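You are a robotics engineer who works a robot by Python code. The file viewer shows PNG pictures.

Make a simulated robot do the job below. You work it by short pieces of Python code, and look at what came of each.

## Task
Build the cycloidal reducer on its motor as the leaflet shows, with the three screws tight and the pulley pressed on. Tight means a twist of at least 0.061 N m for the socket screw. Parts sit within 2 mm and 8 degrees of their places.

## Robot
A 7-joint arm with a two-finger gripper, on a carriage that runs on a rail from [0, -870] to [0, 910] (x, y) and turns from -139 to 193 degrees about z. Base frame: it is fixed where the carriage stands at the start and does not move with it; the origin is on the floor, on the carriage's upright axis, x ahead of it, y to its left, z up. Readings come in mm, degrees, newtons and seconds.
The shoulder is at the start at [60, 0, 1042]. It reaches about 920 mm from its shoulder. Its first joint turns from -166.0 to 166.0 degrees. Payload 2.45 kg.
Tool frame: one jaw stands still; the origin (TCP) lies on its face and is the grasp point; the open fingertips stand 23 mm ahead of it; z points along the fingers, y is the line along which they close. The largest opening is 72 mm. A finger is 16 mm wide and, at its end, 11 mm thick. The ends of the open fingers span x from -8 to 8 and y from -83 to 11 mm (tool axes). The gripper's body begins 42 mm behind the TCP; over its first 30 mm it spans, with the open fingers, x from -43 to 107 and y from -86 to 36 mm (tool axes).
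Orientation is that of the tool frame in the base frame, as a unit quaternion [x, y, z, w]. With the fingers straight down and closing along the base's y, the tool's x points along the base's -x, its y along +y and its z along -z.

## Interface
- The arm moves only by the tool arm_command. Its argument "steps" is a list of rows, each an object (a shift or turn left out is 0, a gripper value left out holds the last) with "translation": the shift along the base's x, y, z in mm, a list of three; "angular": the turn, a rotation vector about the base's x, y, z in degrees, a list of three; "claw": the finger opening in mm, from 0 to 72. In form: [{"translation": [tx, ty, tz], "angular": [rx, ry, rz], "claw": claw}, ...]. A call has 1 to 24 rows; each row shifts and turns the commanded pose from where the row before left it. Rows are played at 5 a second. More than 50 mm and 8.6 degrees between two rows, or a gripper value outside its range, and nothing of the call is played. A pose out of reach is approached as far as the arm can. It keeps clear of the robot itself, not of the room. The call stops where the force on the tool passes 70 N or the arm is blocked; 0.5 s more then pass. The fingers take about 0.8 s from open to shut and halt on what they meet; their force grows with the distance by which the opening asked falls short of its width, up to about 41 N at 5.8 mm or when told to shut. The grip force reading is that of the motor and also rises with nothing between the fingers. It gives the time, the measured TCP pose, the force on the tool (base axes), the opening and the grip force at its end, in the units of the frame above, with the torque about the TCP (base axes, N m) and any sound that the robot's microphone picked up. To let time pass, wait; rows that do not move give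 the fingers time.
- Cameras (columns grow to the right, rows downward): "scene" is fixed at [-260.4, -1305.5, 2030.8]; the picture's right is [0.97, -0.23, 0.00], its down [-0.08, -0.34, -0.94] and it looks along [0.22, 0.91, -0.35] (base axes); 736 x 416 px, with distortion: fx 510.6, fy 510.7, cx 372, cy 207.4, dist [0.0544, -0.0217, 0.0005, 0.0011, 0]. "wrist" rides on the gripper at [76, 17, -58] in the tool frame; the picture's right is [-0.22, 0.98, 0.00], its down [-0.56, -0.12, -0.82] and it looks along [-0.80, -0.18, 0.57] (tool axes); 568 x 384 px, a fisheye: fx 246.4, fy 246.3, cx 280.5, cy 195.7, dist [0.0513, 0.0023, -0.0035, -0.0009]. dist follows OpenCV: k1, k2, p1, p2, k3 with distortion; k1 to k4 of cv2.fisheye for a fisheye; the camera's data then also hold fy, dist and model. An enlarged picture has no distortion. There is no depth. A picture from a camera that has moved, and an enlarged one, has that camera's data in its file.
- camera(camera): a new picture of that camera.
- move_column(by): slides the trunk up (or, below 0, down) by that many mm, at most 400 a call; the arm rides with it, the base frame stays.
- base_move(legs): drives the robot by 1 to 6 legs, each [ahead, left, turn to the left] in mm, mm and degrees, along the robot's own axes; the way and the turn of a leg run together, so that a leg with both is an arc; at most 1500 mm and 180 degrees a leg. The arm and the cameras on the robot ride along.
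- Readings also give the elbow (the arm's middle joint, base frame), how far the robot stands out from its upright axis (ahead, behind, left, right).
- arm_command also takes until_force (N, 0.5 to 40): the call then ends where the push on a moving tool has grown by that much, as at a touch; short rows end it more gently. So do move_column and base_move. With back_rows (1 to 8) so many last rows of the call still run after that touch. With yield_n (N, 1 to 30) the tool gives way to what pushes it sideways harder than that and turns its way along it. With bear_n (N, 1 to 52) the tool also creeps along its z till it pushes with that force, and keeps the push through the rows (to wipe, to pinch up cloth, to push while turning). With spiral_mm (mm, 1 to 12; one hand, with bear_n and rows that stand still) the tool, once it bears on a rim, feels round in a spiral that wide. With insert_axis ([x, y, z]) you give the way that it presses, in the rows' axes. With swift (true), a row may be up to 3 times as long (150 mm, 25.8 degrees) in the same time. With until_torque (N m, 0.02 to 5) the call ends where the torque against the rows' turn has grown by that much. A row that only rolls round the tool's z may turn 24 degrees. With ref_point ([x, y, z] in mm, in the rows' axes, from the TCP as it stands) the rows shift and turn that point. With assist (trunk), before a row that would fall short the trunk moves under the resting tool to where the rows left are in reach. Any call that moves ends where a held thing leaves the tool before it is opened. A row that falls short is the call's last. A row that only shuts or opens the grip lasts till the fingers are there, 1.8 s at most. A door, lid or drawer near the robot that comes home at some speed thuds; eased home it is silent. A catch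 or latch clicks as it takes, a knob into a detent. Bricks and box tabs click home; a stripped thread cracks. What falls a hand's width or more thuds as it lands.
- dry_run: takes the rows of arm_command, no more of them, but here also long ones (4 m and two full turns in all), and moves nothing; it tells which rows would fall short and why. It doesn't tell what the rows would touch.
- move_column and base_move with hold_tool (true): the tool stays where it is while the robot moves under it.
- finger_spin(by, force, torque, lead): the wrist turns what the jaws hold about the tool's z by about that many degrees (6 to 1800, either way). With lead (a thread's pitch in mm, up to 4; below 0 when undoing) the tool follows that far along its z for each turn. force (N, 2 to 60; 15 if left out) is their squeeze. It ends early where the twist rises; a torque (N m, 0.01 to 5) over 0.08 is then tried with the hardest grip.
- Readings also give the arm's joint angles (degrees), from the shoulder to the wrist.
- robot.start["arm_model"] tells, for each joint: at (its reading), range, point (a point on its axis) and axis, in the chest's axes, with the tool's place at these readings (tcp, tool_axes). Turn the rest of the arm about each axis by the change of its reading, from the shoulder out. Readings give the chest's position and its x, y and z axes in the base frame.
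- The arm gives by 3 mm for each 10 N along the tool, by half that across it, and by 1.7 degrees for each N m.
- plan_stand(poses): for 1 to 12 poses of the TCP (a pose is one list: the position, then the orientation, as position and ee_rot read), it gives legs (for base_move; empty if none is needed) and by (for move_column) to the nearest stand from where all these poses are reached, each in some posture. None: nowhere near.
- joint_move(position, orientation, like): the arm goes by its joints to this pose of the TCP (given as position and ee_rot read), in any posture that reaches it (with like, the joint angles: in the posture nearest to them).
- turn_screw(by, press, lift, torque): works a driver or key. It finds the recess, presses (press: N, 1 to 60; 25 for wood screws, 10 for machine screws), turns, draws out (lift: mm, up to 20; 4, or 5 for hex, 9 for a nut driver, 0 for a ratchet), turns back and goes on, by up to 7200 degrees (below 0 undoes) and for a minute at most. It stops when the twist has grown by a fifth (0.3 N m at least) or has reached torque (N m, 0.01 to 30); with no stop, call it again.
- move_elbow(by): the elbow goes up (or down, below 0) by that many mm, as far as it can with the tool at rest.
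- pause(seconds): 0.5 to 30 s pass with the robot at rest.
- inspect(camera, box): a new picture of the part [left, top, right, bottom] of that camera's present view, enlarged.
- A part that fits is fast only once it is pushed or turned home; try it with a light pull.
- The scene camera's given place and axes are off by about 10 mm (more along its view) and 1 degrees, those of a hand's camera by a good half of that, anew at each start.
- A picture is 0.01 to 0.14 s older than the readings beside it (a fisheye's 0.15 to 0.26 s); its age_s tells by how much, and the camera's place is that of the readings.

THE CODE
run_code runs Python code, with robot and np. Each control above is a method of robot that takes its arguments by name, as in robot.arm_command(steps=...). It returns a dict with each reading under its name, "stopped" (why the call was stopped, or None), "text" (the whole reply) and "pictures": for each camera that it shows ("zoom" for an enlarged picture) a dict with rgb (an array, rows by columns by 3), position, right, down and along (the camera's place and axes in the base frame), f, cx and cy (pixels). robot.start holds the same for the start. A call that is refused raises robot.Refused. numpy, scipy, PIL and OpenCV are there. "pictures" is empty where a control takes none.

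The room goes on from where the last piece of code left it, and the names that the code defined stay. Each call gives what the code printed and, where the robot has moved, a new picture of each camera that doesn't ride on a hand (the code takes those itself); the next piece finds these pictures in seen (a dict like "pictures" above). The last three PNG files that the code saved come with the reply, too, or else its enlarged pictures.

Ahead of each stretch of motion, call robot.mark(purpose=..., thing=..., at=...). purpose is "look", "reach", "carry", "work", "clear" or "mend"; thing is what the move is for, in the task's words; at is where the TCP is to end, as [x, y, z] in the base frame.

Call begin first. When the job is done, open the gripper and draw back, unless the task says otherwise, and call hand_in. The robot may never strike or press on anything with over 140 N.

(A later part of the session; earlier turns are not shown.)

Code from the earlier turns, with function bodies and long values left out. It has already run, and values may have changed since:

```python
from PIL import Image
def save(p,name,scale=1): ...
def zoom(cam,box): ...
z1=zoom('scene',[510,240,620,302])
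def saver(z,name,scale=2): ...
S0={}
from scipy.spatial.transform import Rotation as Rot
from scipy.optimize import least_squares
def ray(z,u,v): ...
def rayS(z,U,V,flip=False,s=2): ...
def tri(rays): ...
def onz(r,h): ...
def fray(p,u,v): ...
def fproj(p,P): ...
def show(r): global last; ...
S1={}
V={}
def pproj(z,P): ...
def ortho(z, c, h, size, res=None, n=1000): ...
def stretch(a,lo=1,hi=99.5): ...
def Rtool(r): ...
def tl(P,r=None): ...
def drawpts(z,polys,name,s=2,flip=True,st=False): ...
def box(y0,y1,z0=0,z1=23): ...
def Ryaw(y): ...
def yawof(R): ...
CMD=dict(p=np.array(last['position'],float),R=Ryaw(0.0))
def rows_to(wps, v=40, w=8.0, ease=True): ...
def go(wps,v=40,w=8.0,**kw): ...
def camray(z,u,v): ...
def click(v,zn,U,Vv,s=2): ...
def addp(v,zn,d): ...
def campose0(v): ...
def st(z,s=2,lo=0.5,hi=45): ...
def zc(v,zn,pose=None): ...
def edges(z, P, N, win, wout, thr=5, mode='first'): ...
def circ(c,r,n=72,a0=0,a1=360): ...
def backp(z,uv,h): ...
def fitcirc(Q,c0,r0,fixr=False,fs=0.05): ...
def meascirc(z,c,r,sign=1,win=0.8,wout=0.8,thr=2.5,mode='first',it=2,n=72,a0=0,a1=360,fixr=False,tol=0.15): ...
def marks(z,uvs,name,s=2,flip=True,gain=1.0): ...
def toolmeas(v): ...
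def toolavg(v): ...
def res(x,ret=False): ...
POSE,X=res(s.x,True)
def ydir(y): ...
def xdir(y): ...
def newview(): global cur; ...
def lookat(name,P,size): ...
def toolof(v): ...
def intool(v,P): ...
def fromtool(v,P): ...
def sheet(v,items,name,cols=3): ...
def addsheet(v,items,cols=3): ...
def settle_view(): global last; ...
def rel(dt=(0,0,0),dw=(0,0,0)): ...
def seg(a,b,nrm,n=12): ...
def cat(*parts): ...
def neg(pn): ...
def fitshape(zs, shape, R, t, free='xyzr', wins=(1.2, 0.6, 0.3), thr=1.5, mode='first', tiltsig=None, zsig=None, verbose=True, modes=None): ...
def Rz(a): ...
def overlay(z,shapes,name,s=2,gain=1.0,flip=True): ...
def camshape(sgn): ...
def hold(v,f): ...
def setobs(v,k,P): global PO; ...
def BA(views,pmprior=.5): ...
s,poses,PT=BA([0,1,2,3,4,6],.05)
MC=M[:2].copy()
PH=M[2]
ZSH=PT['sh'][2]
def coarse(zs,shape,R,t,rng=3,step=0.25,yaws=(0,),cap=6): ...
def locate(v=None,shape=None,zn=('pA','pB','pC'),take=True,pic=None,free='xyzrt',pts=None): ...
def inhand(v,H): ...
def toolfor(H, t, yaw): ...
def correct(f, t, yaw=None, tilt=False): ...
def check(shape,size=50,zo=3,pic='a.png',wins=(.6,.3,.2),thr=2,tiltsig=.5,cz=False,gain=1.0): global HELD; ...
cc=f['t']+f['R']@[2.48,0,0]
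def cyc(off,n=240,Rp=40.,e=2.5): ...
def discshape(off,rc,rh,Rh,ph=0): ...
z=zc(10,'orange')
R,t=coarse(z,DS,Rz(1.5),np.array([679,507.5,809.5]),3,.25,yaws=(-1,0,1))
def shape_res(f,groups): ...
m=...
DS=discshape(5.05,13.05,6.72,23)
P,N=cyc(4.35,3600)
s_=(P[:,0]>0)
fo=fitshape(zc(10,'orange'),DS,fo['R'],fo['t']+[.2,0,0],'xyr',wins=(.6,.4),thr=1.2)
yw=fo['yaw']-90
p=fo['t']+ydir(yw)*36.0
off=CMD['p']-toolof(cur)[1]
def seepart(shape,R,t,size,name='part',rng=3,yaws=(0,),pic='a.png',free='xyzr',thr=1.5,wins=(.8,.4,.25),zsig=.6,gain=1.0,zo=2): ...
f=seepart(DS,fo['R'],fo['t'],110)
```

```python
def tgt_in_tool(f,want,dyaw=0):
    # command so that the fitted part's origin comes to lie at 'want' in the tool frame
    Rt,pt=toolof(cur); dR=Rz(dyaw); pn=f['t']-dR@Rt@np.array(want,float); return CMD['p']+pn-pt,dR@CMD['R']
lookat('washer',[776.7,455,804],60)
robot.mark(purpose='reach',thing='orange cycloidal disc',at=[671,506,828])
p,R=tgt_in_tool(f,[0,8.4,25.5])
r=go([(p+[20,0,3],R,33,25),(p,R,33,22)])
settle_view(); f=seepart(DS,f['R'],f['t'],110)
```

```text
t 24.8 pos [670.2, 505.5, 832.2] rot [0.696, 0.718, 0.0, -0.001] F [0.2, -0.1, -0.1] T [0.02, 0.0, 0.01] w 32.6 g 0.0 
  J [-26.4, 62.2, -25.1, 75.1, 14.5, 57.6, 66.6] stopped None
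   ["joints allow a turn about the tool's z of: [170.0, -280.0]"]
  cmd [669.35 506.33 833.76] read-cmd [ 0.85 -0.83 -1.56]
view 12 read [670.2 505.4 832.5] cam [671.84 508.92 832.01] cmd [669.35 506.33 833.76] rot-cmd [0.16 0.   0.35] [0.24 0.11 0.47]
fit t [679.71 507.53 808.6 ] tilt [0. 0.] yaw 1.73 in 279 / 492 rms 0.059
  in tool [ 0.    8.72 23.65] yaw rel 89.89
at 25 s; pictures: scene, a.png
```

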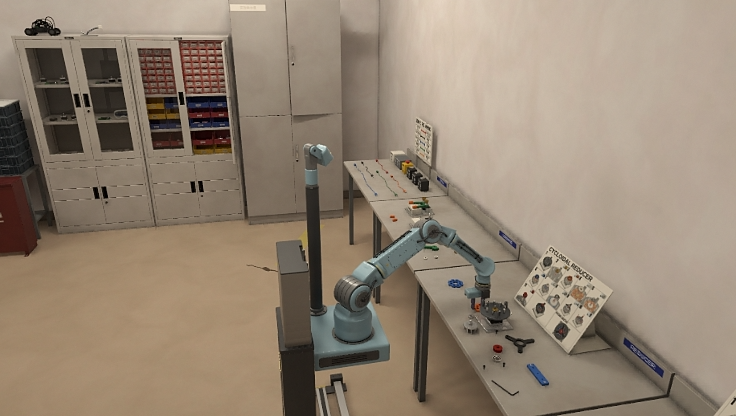

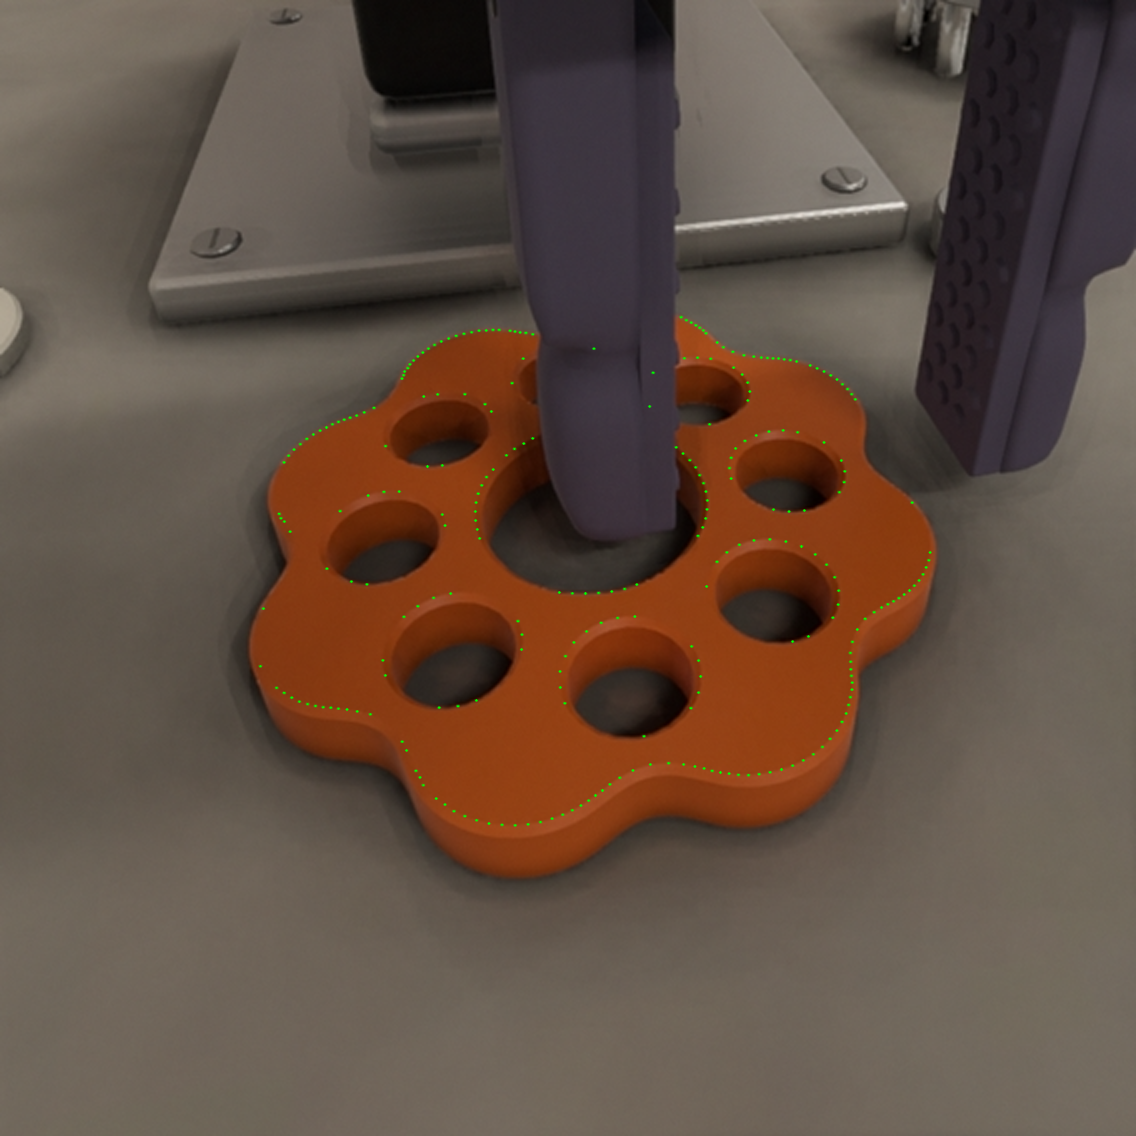

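```python
p,R=tgt_in_tool(f,[0,8.7,18.2])
r=go([(p,R,33,3)],until_force=4)
settle_view(); f=seepart(DS,f['R'],f['t'],110,pic=None)
if abs(intool(cur,f['t'])[2]-18.2)<0.9:
    r=go([(CMD['p'],None,21)])
    settle_view(); f=seepart(DS,f['R'],f['t'],110,free='xyzrt'); HELD=hold(cur,f)
```

```text
t 26.1 pos [670.4, 505.4, 826.8] rot [0.696, 0.718, 0.0, -0.001] F [1.0, 0.6, -0.1] T [0.01, 0.0, 0.01] w 32.6 g 0.1 
  J [-26.3, 62.7, -24.9, 75.0, 14.8, 57.1, 66.6] stopped None
   ["joints allow a turn about the tool's z of: [150.0, -280.0]"]
  cmd [669.36 506.35 828.3 ] read-cmd [ 1.04 -0.95 -1.5 ]
view 13 read [670.4 505.4 827. ] cam [672.86 509.16 827.99] cmd [669.36 506.35 828.3 ] rot-cmd [0.16 0.   0.35] [0.25 0.04 0.35]
fit t [680.53 509.49 810.  ] tilt [0. 0.] yaw 1.69 in 198 / 492 rms 0.066
  in tool [ 1.87  8.98 17.49] yaw rel 89.90
t 27.7 pos [670.4, 505.4, 826.9] rot [0.696, 0.718, 0.0, -0.001] F [0.0, 0.1, -0.9] T [0.02, -0.05, -0.02] w 25.2 g 23.9 
  J [-26.3, 62.6, -24.9, 75.0, 14.8, 57.1, 66.6] stopped None
   ['mean force: [-0.07, 0.02, -0.04]', "joints allow a turn about the tool's z of: [150.0, -280.0]"]
  cmd [669.36 506.35 828.3 ] read-cmd [ 1.04 -0.95 -1.4 ]
view 14 read [670.4 505.4 826.9] cam [672.85 509.16 827.89] cmd [669.36 506.35 828.3 ] rot-cmd [0.08 0.08 0.35] [0.25 0.05 0.35]
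fit t [681.8  507.86 808.85] tilt [ 0.21 -0.04] yaw 1.57 in 319 / 492 rms 0.052
  in tool [ 0.21 10.21 18.54] yaw rel 89.79
in hand [ 0.21 10.21 18.54] yaw rel 89.78686587855017
at 28 s; pictures: scene, a.png
```

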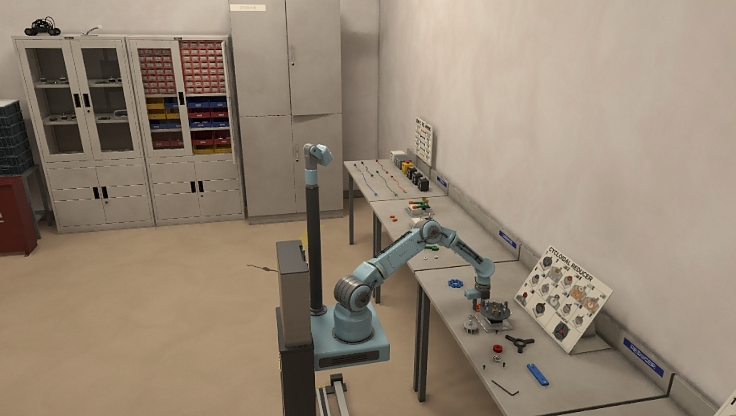

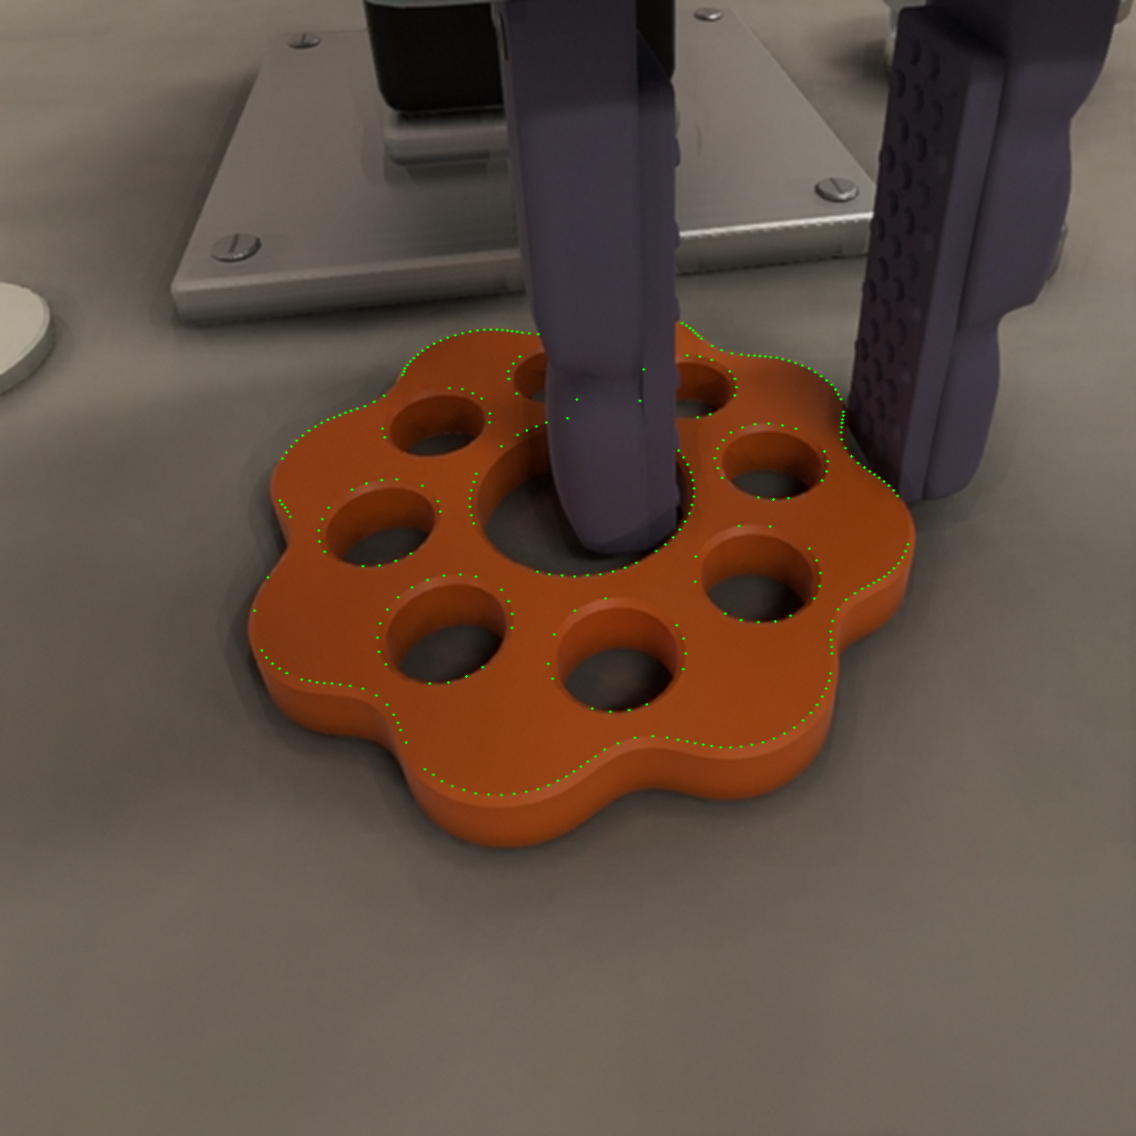

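```python
OT=np.array([MC[0]-0.15,MC[1]-2.35])
robot.mark(purpose='carry',thing='orange cycloidal disc',at=[668,389,916])
p,yw=toolfor(HELD,[*OT,901.5],PH); print(p,yw)
off=np.array([0,-0.5,-1.0])
r=go([(rel(dw=(0,0,12)),None,None,12),([669,500,925],None,None,35),([668.5,470,943],yw-.4),(p+off+[0,12,22],yw-.4),(p+off,yw-.4,None,11)])
settle_view(); locate(pic='b.png'); f=check(DS,110,thr=1.5,tiltsig=1.0,cz=True,wins=(.8,.5,.3,.2)); print('off',f['t'][:2]-OT,f['yaw']-PH)
```

```text
[667.83 388.9  920.04] -89.56849258882767
t 30.7 pos [668.6, 387.6, 918.3] rot [0.705, 0.709, 0.0, -0.001] F [-0.6, 0.3, -0.7] T [0.0, 0.0, 0.0] w 24.8 g 23.1 
  J [-17.3, 52.5, -26.9, 79.5, 9.4, 63.4, 56.5] stopped None
   ["joints allow a turn about the tool's z of: [190.0, -270.0]"]
  cmd [667.83 388.4  919.04] read-cmd [ 0.77 -0.8  -0.74]
view 15 read [668.7 387.7 918. ] cam [671.42 392.03 917.59] cmd [667.83 388.4  919.04] rot-cmd [0.08 0.08 0.29] [ 0.24 -0.01  0.37]
motor seen at [ 0.44  0.62 -0.44] [-0.02  0.01 -0.07] in [82, 33, 91] rms 0.057
  tool at [669.62 389.22 918.23] cmd-true [-1.8  -0.82  0.81] yaw -89.57 tilt [0.18 0.03 0.  ]
fit t [679.95 391.14 900.57] tilt [-0.24 -0.03] yaw 0.22 in 201 / 492 rms 0.061
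in hand [ 1.78 10.35 17.66] yaw rel 89.79090204430375
off [1.92 1.95] 0.00572255270884342
at 31 s; pictures: scene, b.png, a.png
```

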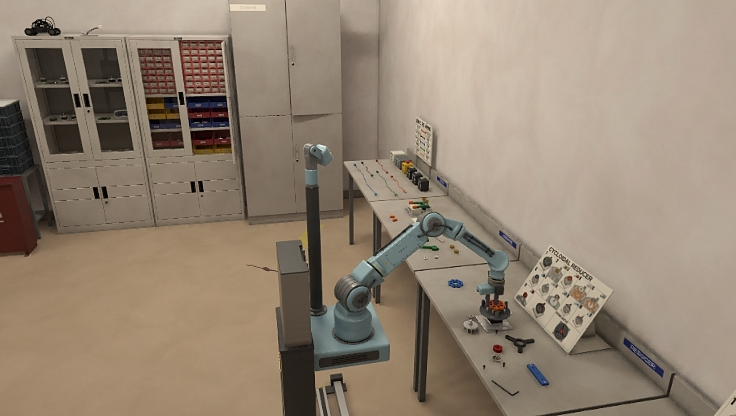

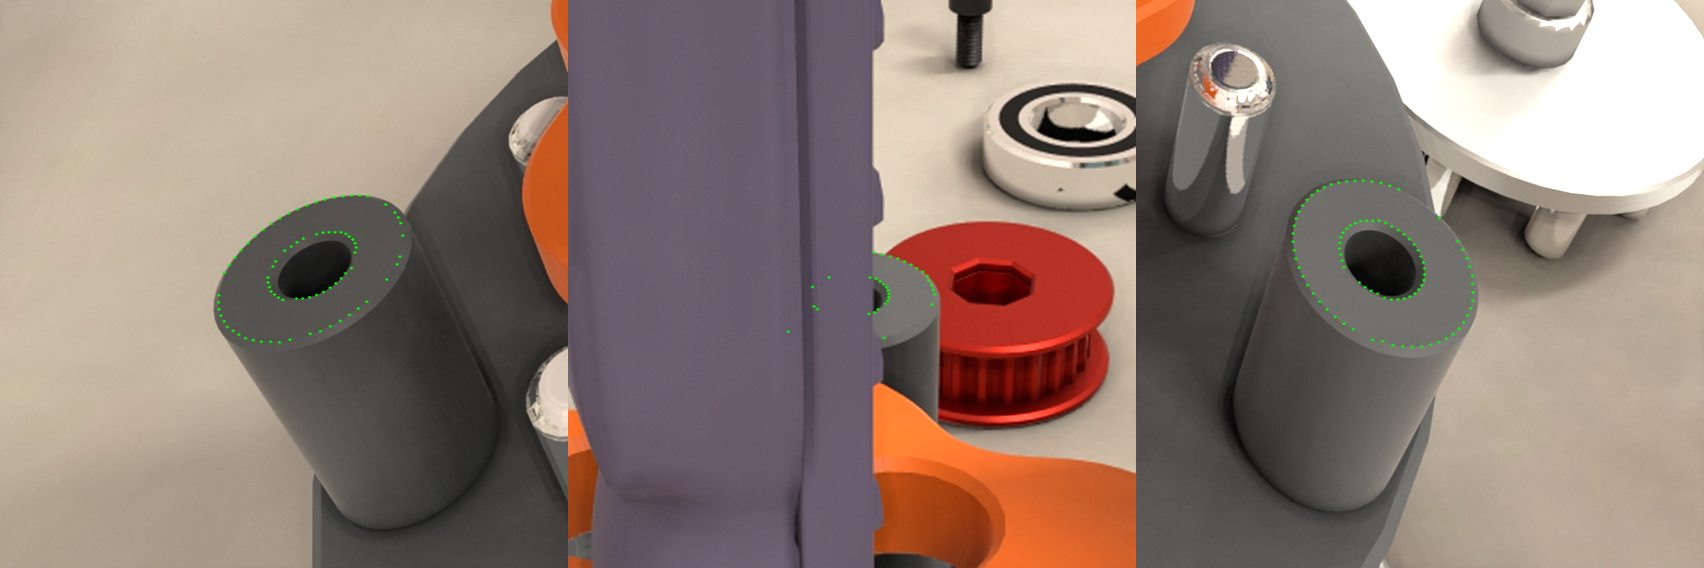

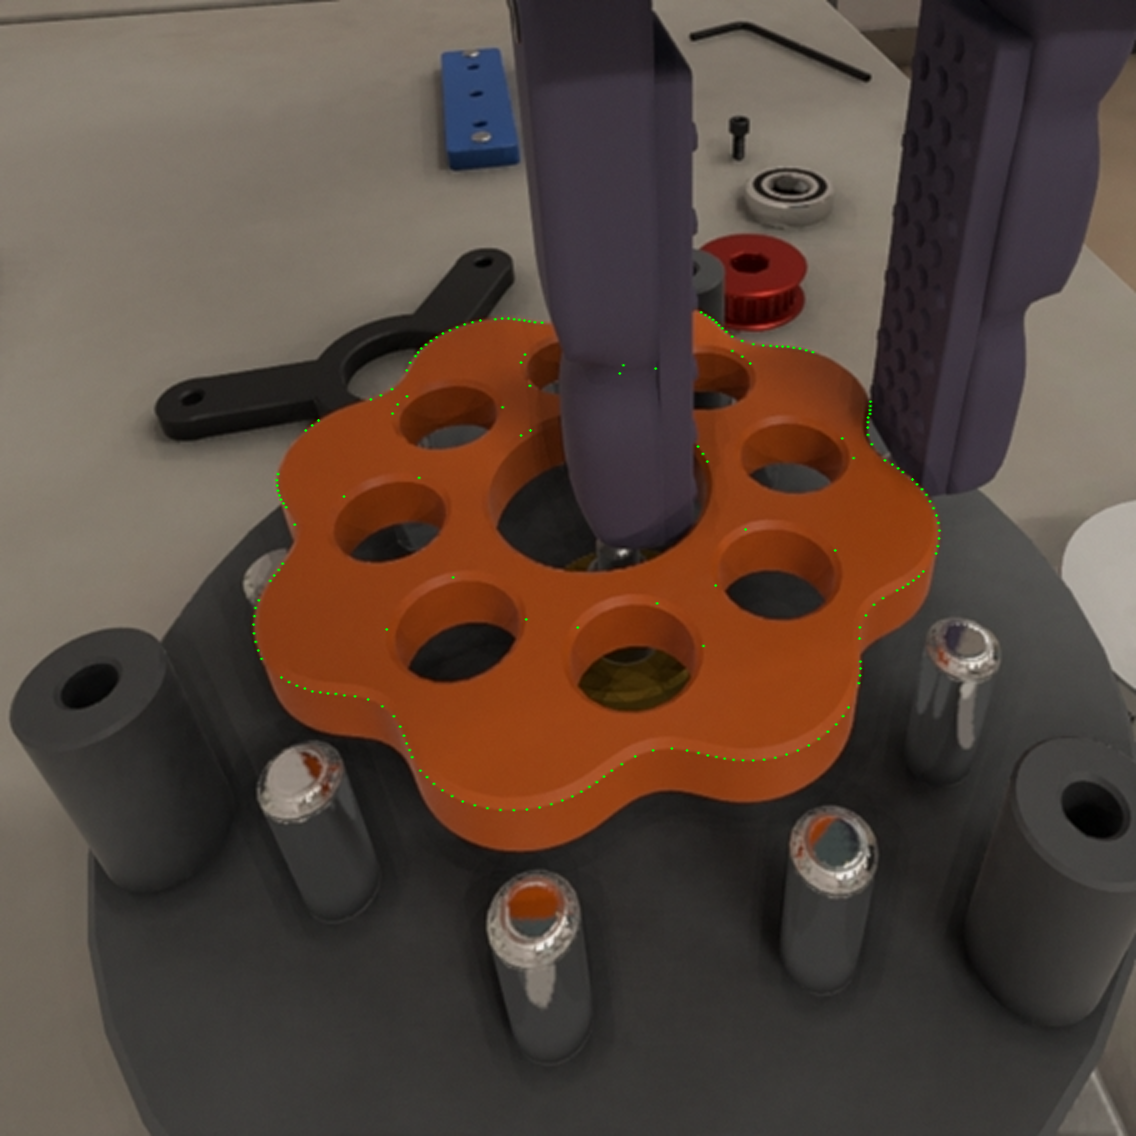

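```python
def bestfit(zs,shape,starts,free,**kw):
    fs=[]
    for R,t in starts:
        try: fs.append(fitshape(zs,shape,R,t,free,verbose=False,**kw))
        except Exception as e: pass
    sc=[np.sum(np.exp(-(f['e']/0.08)**2)) for f in fs]; f=fs[int(np.argmax(sc))]
    print('best fit t',f['t'],'tilt',Rot.from_matrix(f['R']).as_euler('xyz',degrees=True)[:2],'yaw %.2f'%f['yaw'],'in',f['ok'].sum(),'/',len(f['e']),'rms %.3f'%np.sqrt(np.mean(f['e'][f['ok']]**2)),np.round(sc))
    return f
def tiles(t,d,size):
    Rt,_=toolof(cur); return [lookat(f'tile{i}',np.array(t)+Rt@[a*d,b*d,0],size) for i,(a,b) in enumerate(((1,1),(1,-1),(-1,1),(-1,-1)))]
def showfit(zs,f,name,gain=1.0):
    ims=[marks(o[0],[u],None,1,gain=gain) for o,u in zip(f['obs'],f['uv'])]
    while len(ims)%2: ims.append(np.zeros_like(ims[0]))
    Image.fromarray(np.vstack([np.hstack(ims[i:i+2]) for i in range(0,len(ims),2)])).save(name)
H14=hold(14,fitshape(zc(14,'part'),DS,*(Rz(1.57),np.array([681.8,507.86,808.85])),'xyzrt',wins=(.4,.25),tiltsig=.2))
R,t=inhand(cur,H14); zs=tiles(t,19,58)
f=bestfit(zs,DS,[(R,t),(R,t-[0,0,.5]),(R,t+[0,-.5,0])],'xyzrt',wins=(.7,.4,.25,.2),thr=1.2,tiltsig=2); HELD=hold(cur,f); showfit(zs,f,'a.png'); shape_res(f,[('out',240),('c',60),('h',192)])
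print('off',f['t'][:2]-OT,f['yaw']-PH)
```

```text
fit t [681.8  507.86 808.85] tilt [ 0.21 -0.03] yaw 1.57 in 319 / 492 rms 0.052
in hand [ 0.21 10.21 18.54] yaw rel 89.78362076450318
best fit t [679.85 389.47 899.66] tilt [ 0.06 -0.15] yaw 0.30 in 732 / 783 rms 0.057 [506. 505. 506.]
in hand [ 0.12 10.24 18.56] yaw rel 89.86936275071103
out 334 [-0.04 -0.02  0.02]
c 126 [-0.02  0.02  0.04]
h 323 [-0.06  0.02  0.08]
off [1.82 0.29] 0.08418325911613261
at 31 s; pictures: a.png
```

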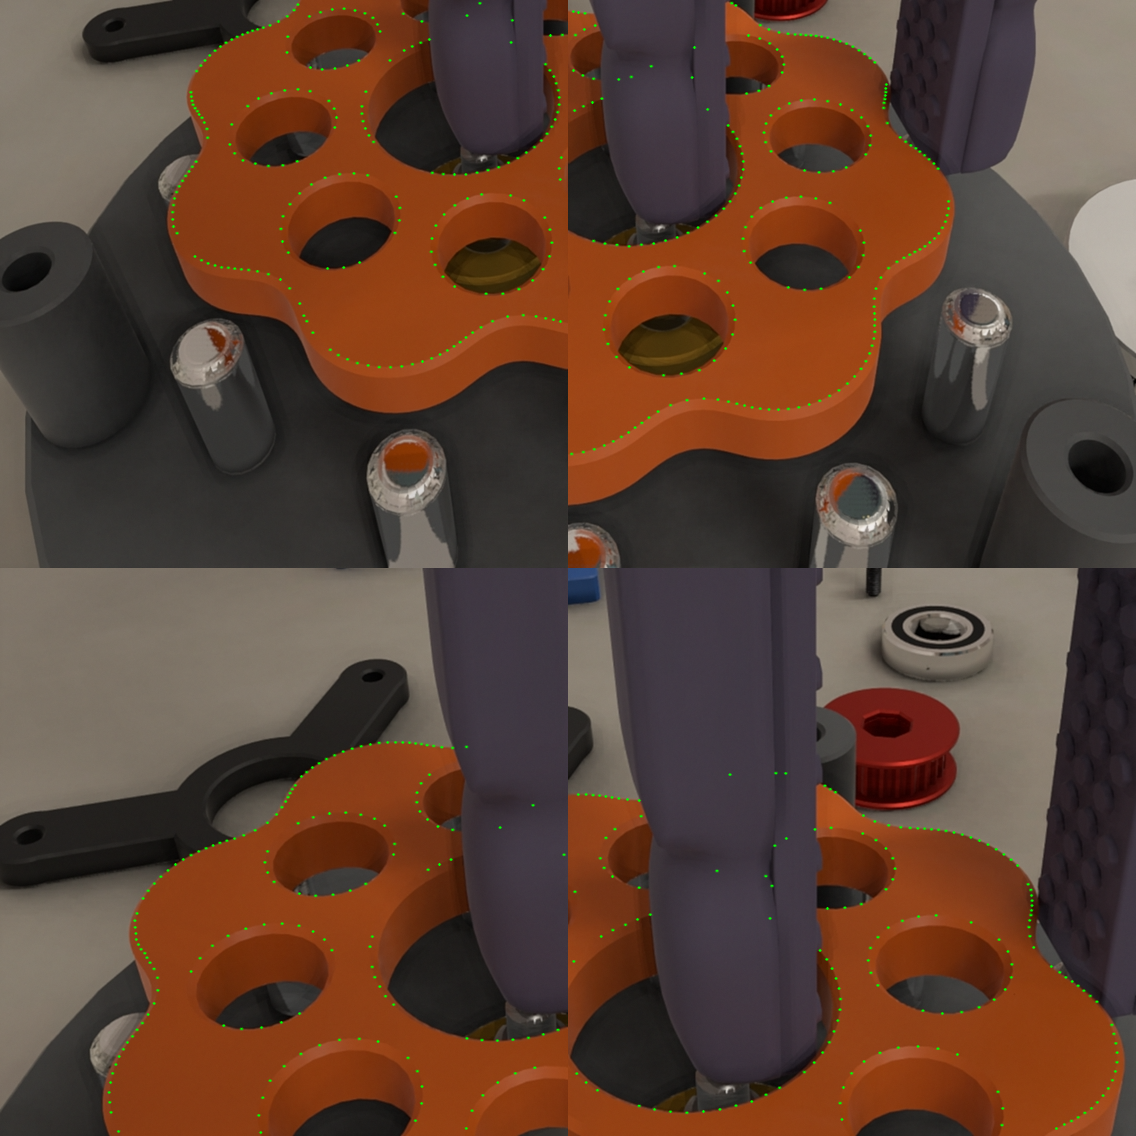

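```python
def checkdisc(shape,pic='a.png'):
    global HELD
    R,t=inhand(cur,HELD); zs=tiles(t,19,58)
    f=bestfit(zs,shape,[(R,t)],'xyzrt',wins=(.7,.4,.25,.2),thr=1.2,tiltsig=2); HELD=hold(cur,f)
    if pic: showfit(zs,f,pic)
    return f
p,R=correct(f,[OT[0]+0.3,OT[1],897.0],PH)
r=go([(p+[0,0,2.0],R),(p,R,None,1.1)])
settle_view(); locate(); f=checkdisc(DS); print('off',f['t'][:2]-OT,f['yaw']-PH, last['text'].split('\n')[-1])
```

```text
t 32.0 pos [668.5, 386.8, 915.5] rot [0.705, 0.709, 0.001, 0.0] F [0.5, 0.0, -0.2] T [-0.01, 0.01, 0.03] w 24.8 g 23.8 
  J [-17.3, 52.5, -26.9, 80.1, 9.7, 62.7, 56.5] stopped None
   ["joints allow a turn about the tool's z of: [190.0, -270.0]"]
  cmd [666.3  388.13 916.38] read-cmd [ 2.2  -1.33 -0.88]
view 16 read [668.4 386.7 915.6] cam [669.19 390.13 915.6 ] cmd [666.3  388.13 916.38] rot-cmd [0.08 0.08 0.38] [0.24 0.02 0.45]
motor seen at [ 0.99  0.01 -0.1 ] [-0.08 -0.01 -0.03] in [83, 22, 95] rms 0.058
  tool at [667.8  388.37 915.69] cmd-true [-1.5  -0.25  0.68] yaw -89.61 tilt [0.24 0.06 0.  ]
best fit t [678.04 388.63 897.13] tilt [ 0.12 -0.07] yaw 0.24 in 707 / 781 rms 0.056 [495.]
in hand [ 0.11 10.25 18.56] yaw rel 89.84420721741145
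off [ 0.01 -0.56] 0.018434996049629976 chest axes: [[1.0, 0.0042, 0.0], [-0.0042, 1.0, 0.0], [0.0, 0.0, 1.0]]
at 33 s; pictures: scene, a.png
```

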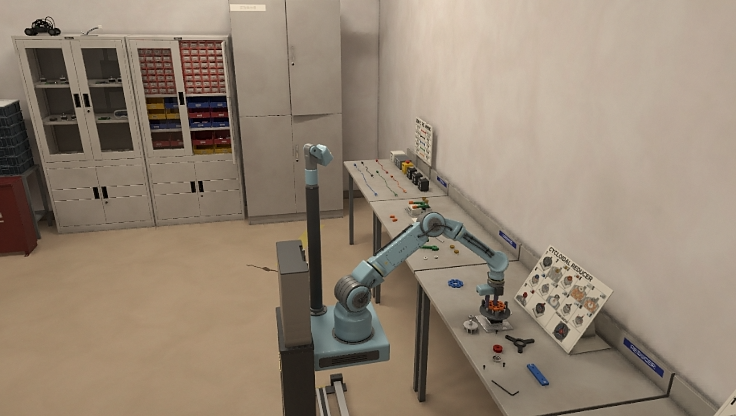

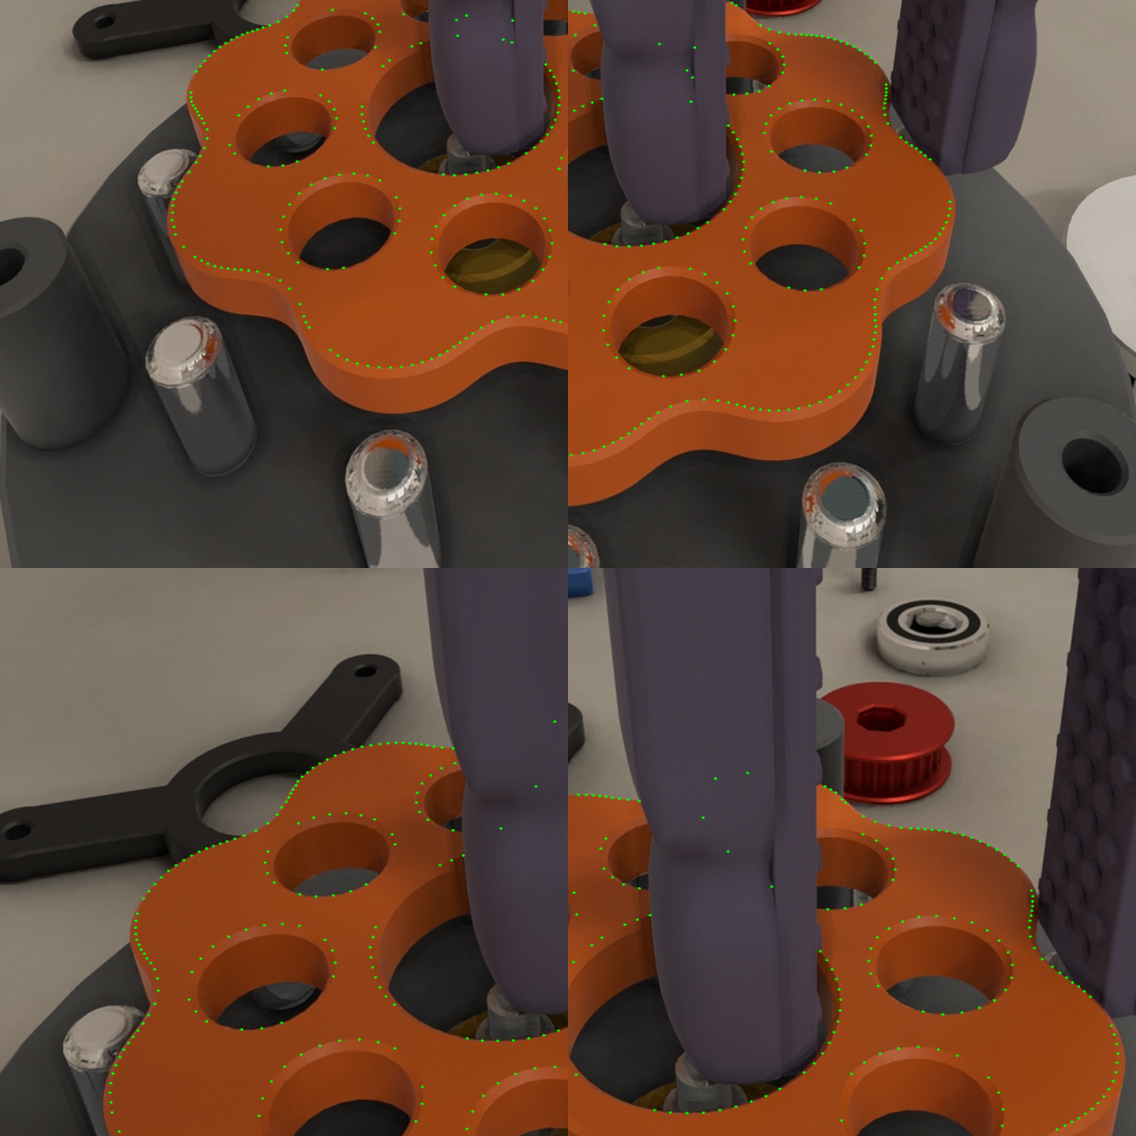

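```python
p,R=correct(f,[OT[0]+0.3,OT[1],896.6],PH)
r=go([(p,R)])
settle_view(); locate(); f=checkdisc(DS,None); print('off',f['t'][:2]-OT,f['yaw']-PH, [l for l in last['text'].split('\n') if 'mean' in l])
```

```text
t 32.9 pos [669.0, 388.6, 915.0] rot [0.705, 0.709, 0.001, 0.0] F [-0.3, 0.3, -0.1] T [0.01, 0.01, -0.01] w 24.8 g 24.2 
  J [-17.4, 52.6, -26.9, 80.1, 9.7, 62.8, 56.6] stopped None
   ["joints allow a turn about the tool's z of: [190.0, -270.0]"]
  cmd [666.6  388.69 915.85] read-cmd [ 2.4  -0.09 -0.85]
view 17 read [668.9 388.6 914.9] cam [670.76 391.06 916.22] cmd [666.6  388.69 915.85] rot-cmd [ 0.08 -0.08  0.4 ] [0.15 0.02 0.37]
motor seen at [ 1.83  0.41 -0.12] [-0.12 -0.05 -0.1 ] in [87, 23, 90] rms 0.058
  tool at [668.02 389.37 915.68] cmd-true [-1.42 -0.68  0.17] yaw -89.59 tilt [0.23 0.02 0.  ]
best fit t [678.26 389.62 897.13] tilt [ 0.11 -0.11] yaw 0.25 in 720 / 796 rms 0.057 [507.]
in hand [ 0.11 10.25 18.55] yaw rel 89.84012118407531
off [0.23 0.43] 0.030887845090728366 ['mean force: [-0.19, -0.03, -0.26]']
at 33 s; pictures: scene, 209_zoom.png, 210_zoom.png, 211_zoom.png
```

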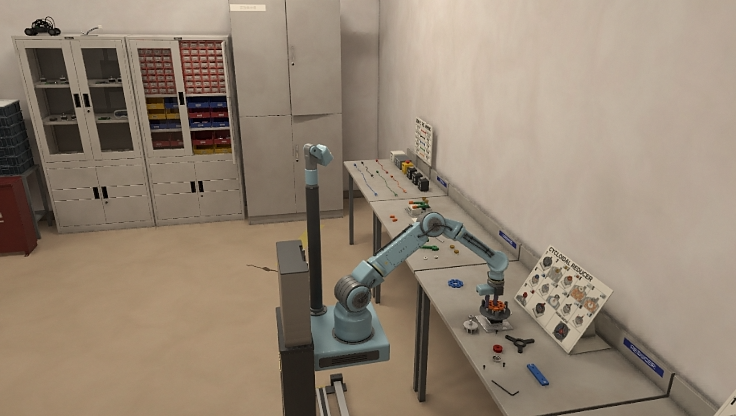

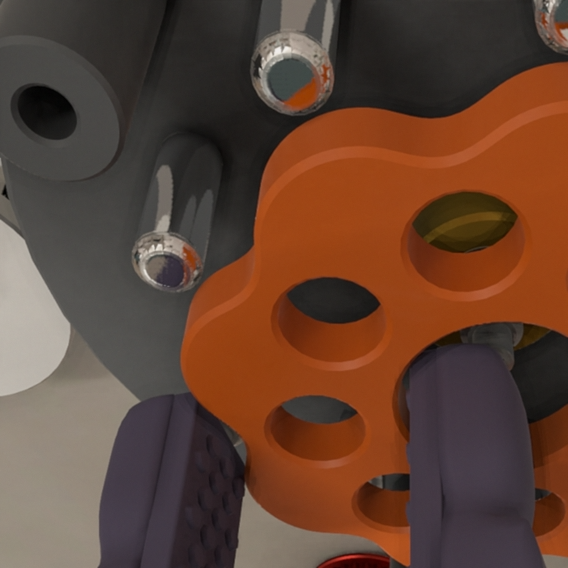

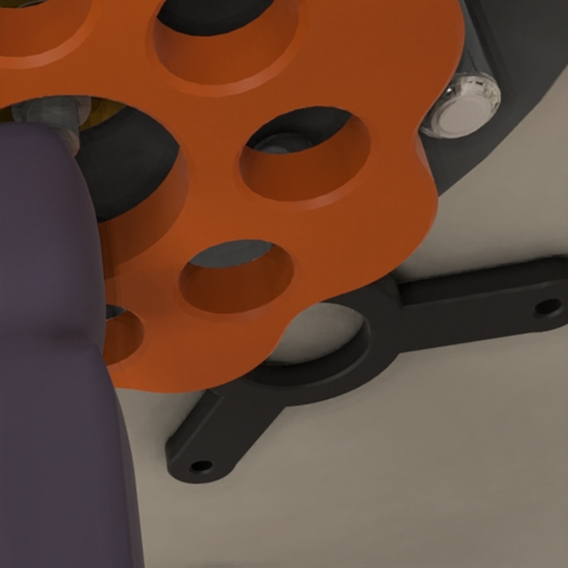

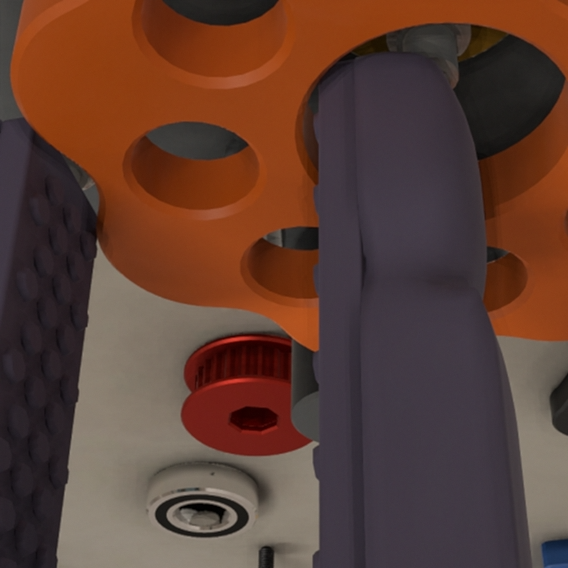

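```python
r=go([(CMD['p']+[0,-0.3,-0.7],None)])
settle_view(); locate(); f=checkdisc(DS,'a.png'); print('off',f['t'][:2]-OT,f['yaw']-PH, [l for l in last['text'].split('\n') if 'mean' in l])
```

```text
t 33.8 pos [667.6, 388.1, 914.5] rot [0.705, 0.709, 0.001, 0.0] F [0.7, 0.1, -0.2] T [0.0, -0.01, 0.0] w 24.8 g 23.9 
  J [-17.4, 52.7, -26.8, 80.1, 9.7, 62.7, 56.6] stopped None
   ["joints allow a turn about the tool's z of: [190.0, -270.0]"]
  cmd [666.6  388.39 915.15] read-cmd [ 1.   -0.29 -0.65]
view 18 read [667.5 388.1 914.5] cam [669.49 389.56 915.11] cmd [666.6  388.39 915.15] rot-cmd [ 0.08 -0.08  0.4 ] [0.16 0.07 0.43]
motor seen at [ 0.49 -0.58  0.08] [-0.09 -0.02 -0.06] in [87, 19, 89] rms 0.058
  tool at [668.01 389.37 914.73] cmd-true [-1.41 -0.98  0.42] yaw -89.59 tilt [0.21 0.01 0.  ]
best fit t [678.25 389.59 896.15] tilt [ 0.07 -0.11] yaw 0.24 in 713 / 782 rms 0.057 [501.]
in hand [ 0.08 10.25 18.58] yaw rel 89.8302695576127
off [0.22 0.4 ] 0.01784798260760581 ['mean force: [0.03, 0.25, 0.38]']
at 34 s; pictures: scene, a.png
```

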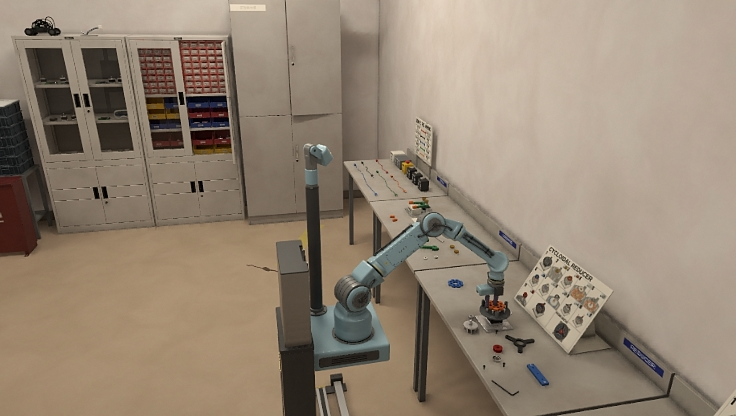

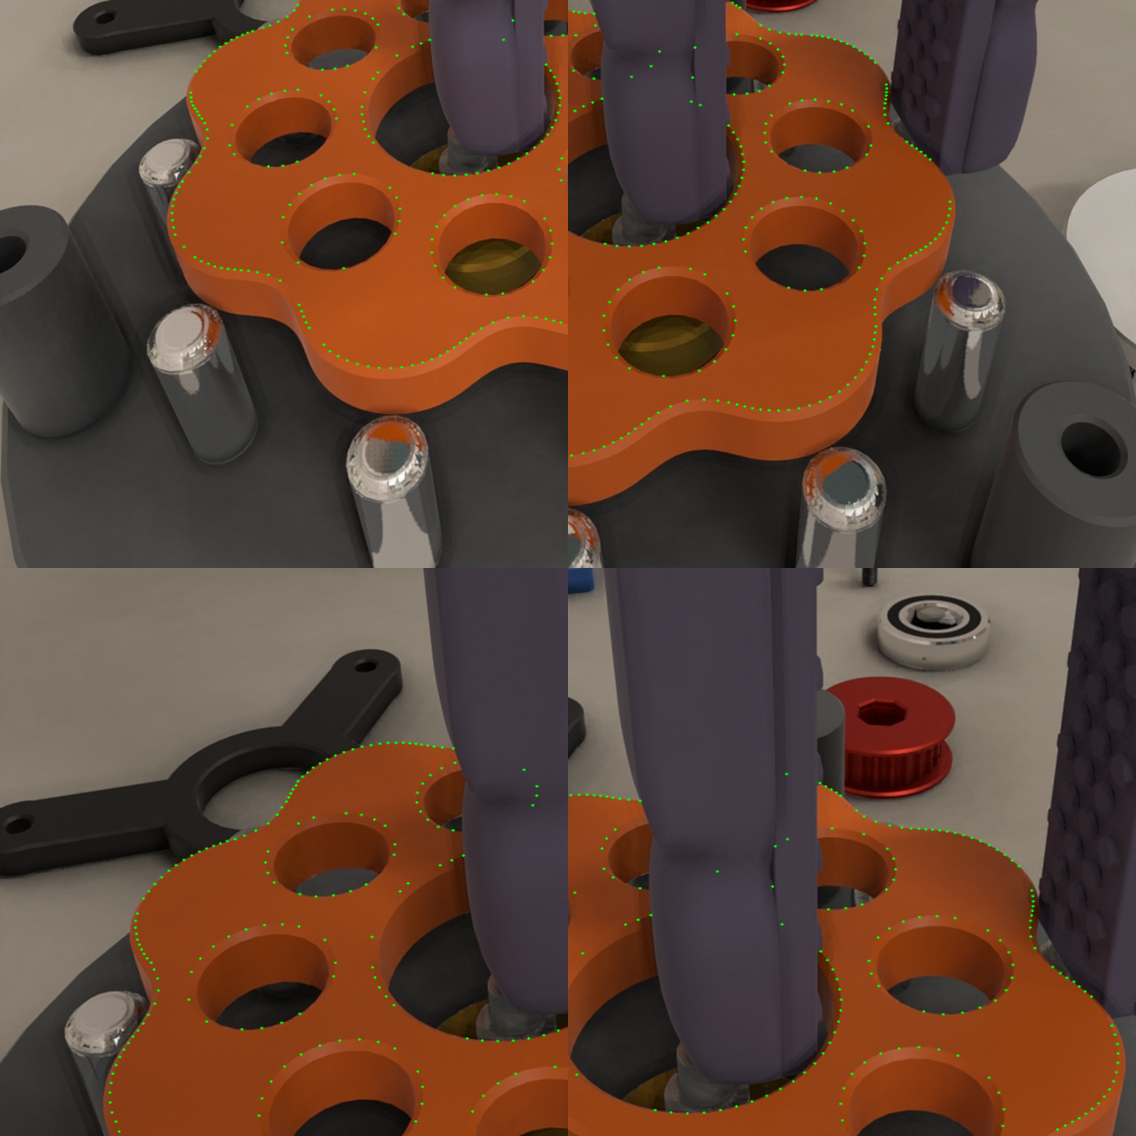

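```python
r=robot.arm_command(steps=[dict(claw=24.3),dict(claw=24.3),dict(claw=30)]); show(r)
settle_view(); locate()
z=lookat('disc',[*OT,878],115); saver(z,'a.png')
```

```text
t 35.5 pos [666.7, 387.9, 913.5] rot [0.705, 0.709, 0.001, 0.0] F [0.2, 0.5, 0.7] T [0.01, 0.02, -0.03] w 29.5 g 0.1 
  J [-17.3, 52.6, -26.8, 80.2, 9.8, 62.6, 56.5] stopped None
   ['mean force: [-0.14, -0.01, 0.09]', "joints allow a turn about the tool's z of: [190.0, -270.0]"]
view 19 read [666.7 388.  913.5] cam [670.38 389.38 914.56] cmd [666.6  388.39 915.15] rot-cmd [ 0.08 -0.08  0.4 ] [0.27 0.02 0.39]
motor seen at [ 0.79  0.21 -0.72] [-0.19 -0.09 -0.03] in [75, 19, 91] rms 0.059
  tool at [667.78 388.41 914.76] cmd-true [-1.19 -0.02  0.39] yaw -89.65 tilt [0.36 0.06 0.  ]
at 36 s; pictures: scene, a.png
```

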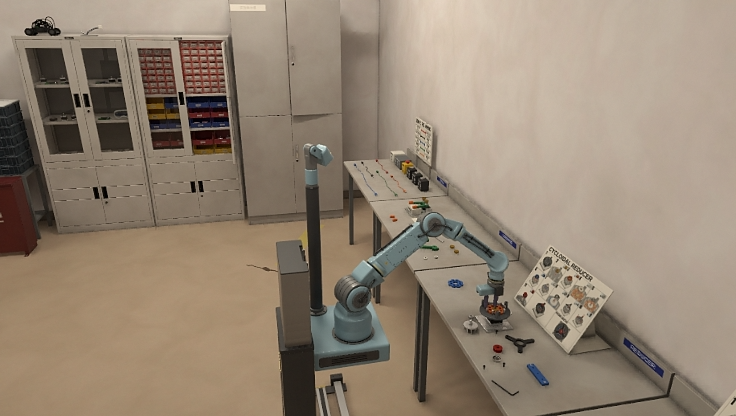

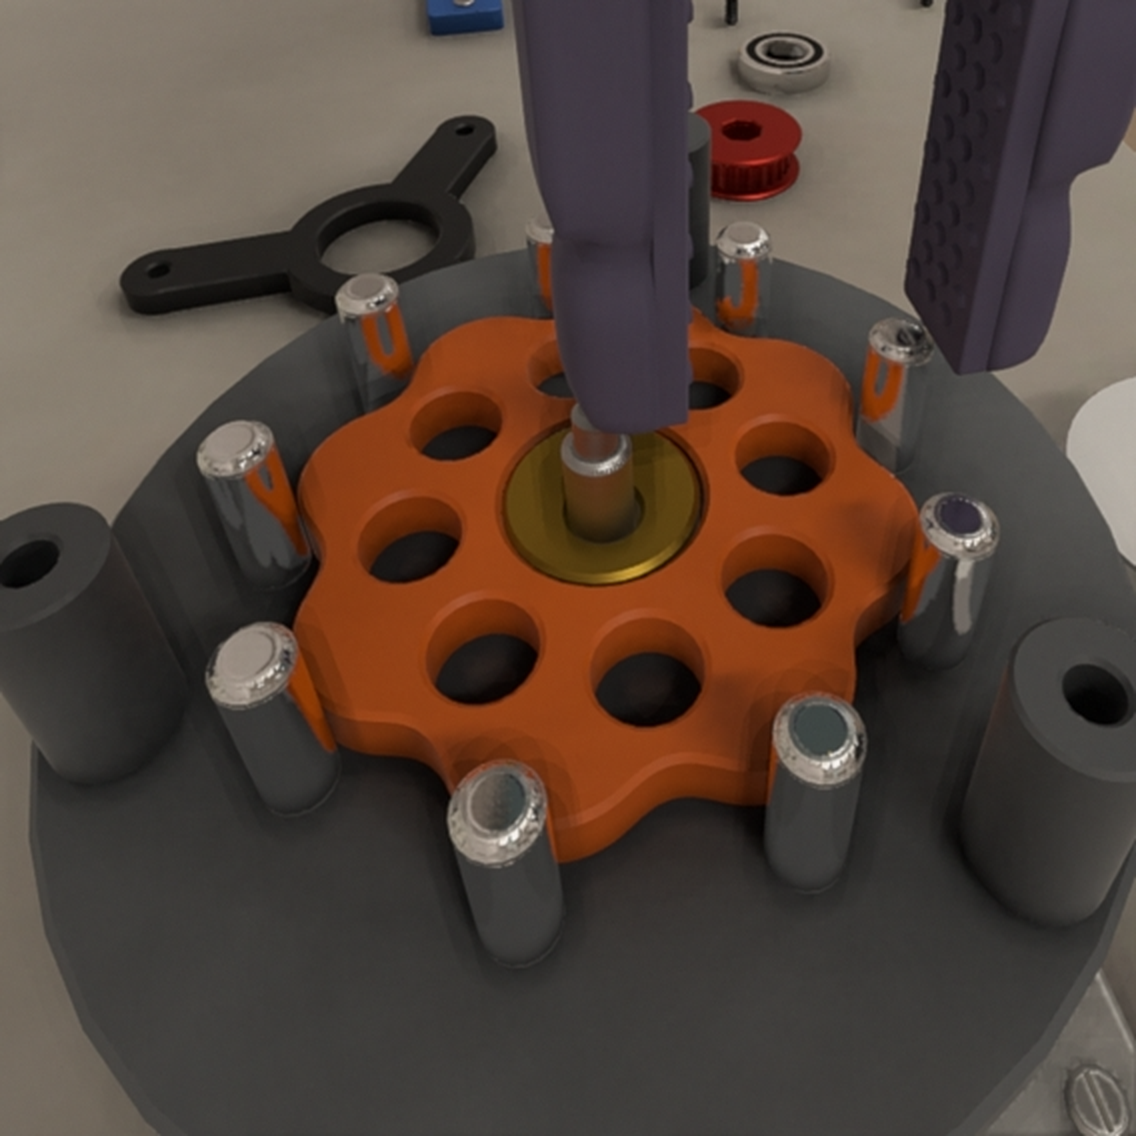

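```python
zs=tiles([*OT,875.7],19,58); fO=bestfit(zs,DS,[(Rz(PH),np.array([*OT,875.7])+d) for d in ([0,0,0],[.4,0,0],[-.4,0,0],[0,-.4,0])],'xyzrt',wins=(.7,.4,.25,.2),thr=1.2,tiltsig=2); print(fO['t'][:2]-MC)
# scene camera pose from known points
sp=[(S0['c'],'sA',314,360),(S0['c'],'sB',586,324),(S0['c'],'be',488,255),(S0['c'],'ph',504,106),(S0['c'],'yh',266,162),(S0['c'],'b1',985,383),(S0['c'],'b3',1109,539),(S0['b'],'sC',625,352),(S0['b'],'sp1',771,432),(S0['b'],'sp2',942,625),
    (S1['a'],'pC',509,213),(S1['a'],'pA',823,235),(S1['a'],'pB',693,370),(S1['a'],'sh',675,281),(S1['a'],'gh',343,430)]
z0=S0['c']; RS0=np.stack([z0['right'],z0['down'],z0['along']],1); u,s_,vt=np.linalg.svd(RS0); RS0=u@vt
def rs(x):
    R=RS0@Rot.from_rotvec(x[3:]).as_matrix(); p=z0['position']+x[:3]; o=[]
    for z,k,U,W_ in sp:
        e=R.T@(PT[k]-p); o+=list((e/np.linalg.norm(e)-camray(z,(U+.5)/2-.5,(W_+.5)/2-.5))*2000/.4)
    return np.r_[o,x[:3]/12]
s=least_squares(rs,np.zeros(6),x_scale='jac'); print(s.cost,s.x[:3],np.degrees(s.x[3:]))
SR_=RS0@Rot.from_rotvec(s.x[3:]).as_matrix(); SPOS=z0['position']+s.x[:3]
def sc(z):
    z=dict(z); z.update(right=SR_[:,0],down=SR_[:,1],along=SR_[:,2],position=SPOS); return z
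def scenelook(P,w=120):
    d=SR_.T@(np.array(P,float)-SPOS); x,y=d[:2]/d[2]; r2=x*x+y*y; k=1+.0544*r2-.0217*r2*r2
    u,v=372+510.6*x*k,207.4+510.7*y*k; h=w/2/d[2]*510
    return sc(zoom('scene',[max(u-h*1.77,0),max(v-h,0),min(u+h*1.77,735),min(v+h,415)]))
z=scenelook(fromtool(cur,[0,0,-40]),150)
def wire(x0,x1,y0,y1,z0,z1):
    return [np.array([[x0,y0,z],[x1,y0,z],[x1,y1,z],[x0,y1,z],[x0,y0,z]]) for z in (z0,z1)]+[np.array([[x,y,z0],[x,y,z1]]) for x in (x0,x1) for y in (y0,y1)]
drawpts(z,[fromtool(cur,b) for b in wire(-22,22,-86,36,-42,-72)+wire(-43,-22,-15,15,-50,-85)],'a.png',flip=False)
z=sc(S0['a']); r0=V[0]['r']; POSE0=POSE[0]
drawpts(z,[fromtool(0,b) for b in wire(-22,22,-86,36,-42,-72)+wire(-43,-22,-15,15,-50,-85)+wire(70,107,0,36,-42,-82)],'b.png',flip=False)
print('leaflet corners',onz(rayS(zc(0,'l3'),133,921,True),803),onz(rayS(zc(6,'motor'),0,437,True),803),onz(rayS(zc(6,'motor'),940,0,True),803))
print('leaflet top',tri([rayS(zc(0,'l1'),41,361,True),rayS(sc(z1),542,59)]))
```

```text
best fit t [677.61 389.01 875.14] tilt [-0.47 -0.19] yaw 2.10 in 339 / 428 rms 0.058 [210. 188. 234. 194.]
[-0.57 -2.52]
5.607729894539458 [  4.25 -13.32  23.45] [-0.55 -0.34 -0.64]
leaflet corners [863.1  561.08 803.  ] [861.46 526.15 803.  ] [871.19 237.86 803.  ]
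leaflet top (array([1004.19,  556.25, 1068.31]), [0.25, 0.25])
at 36 s; pictures: a.png, b.png
```

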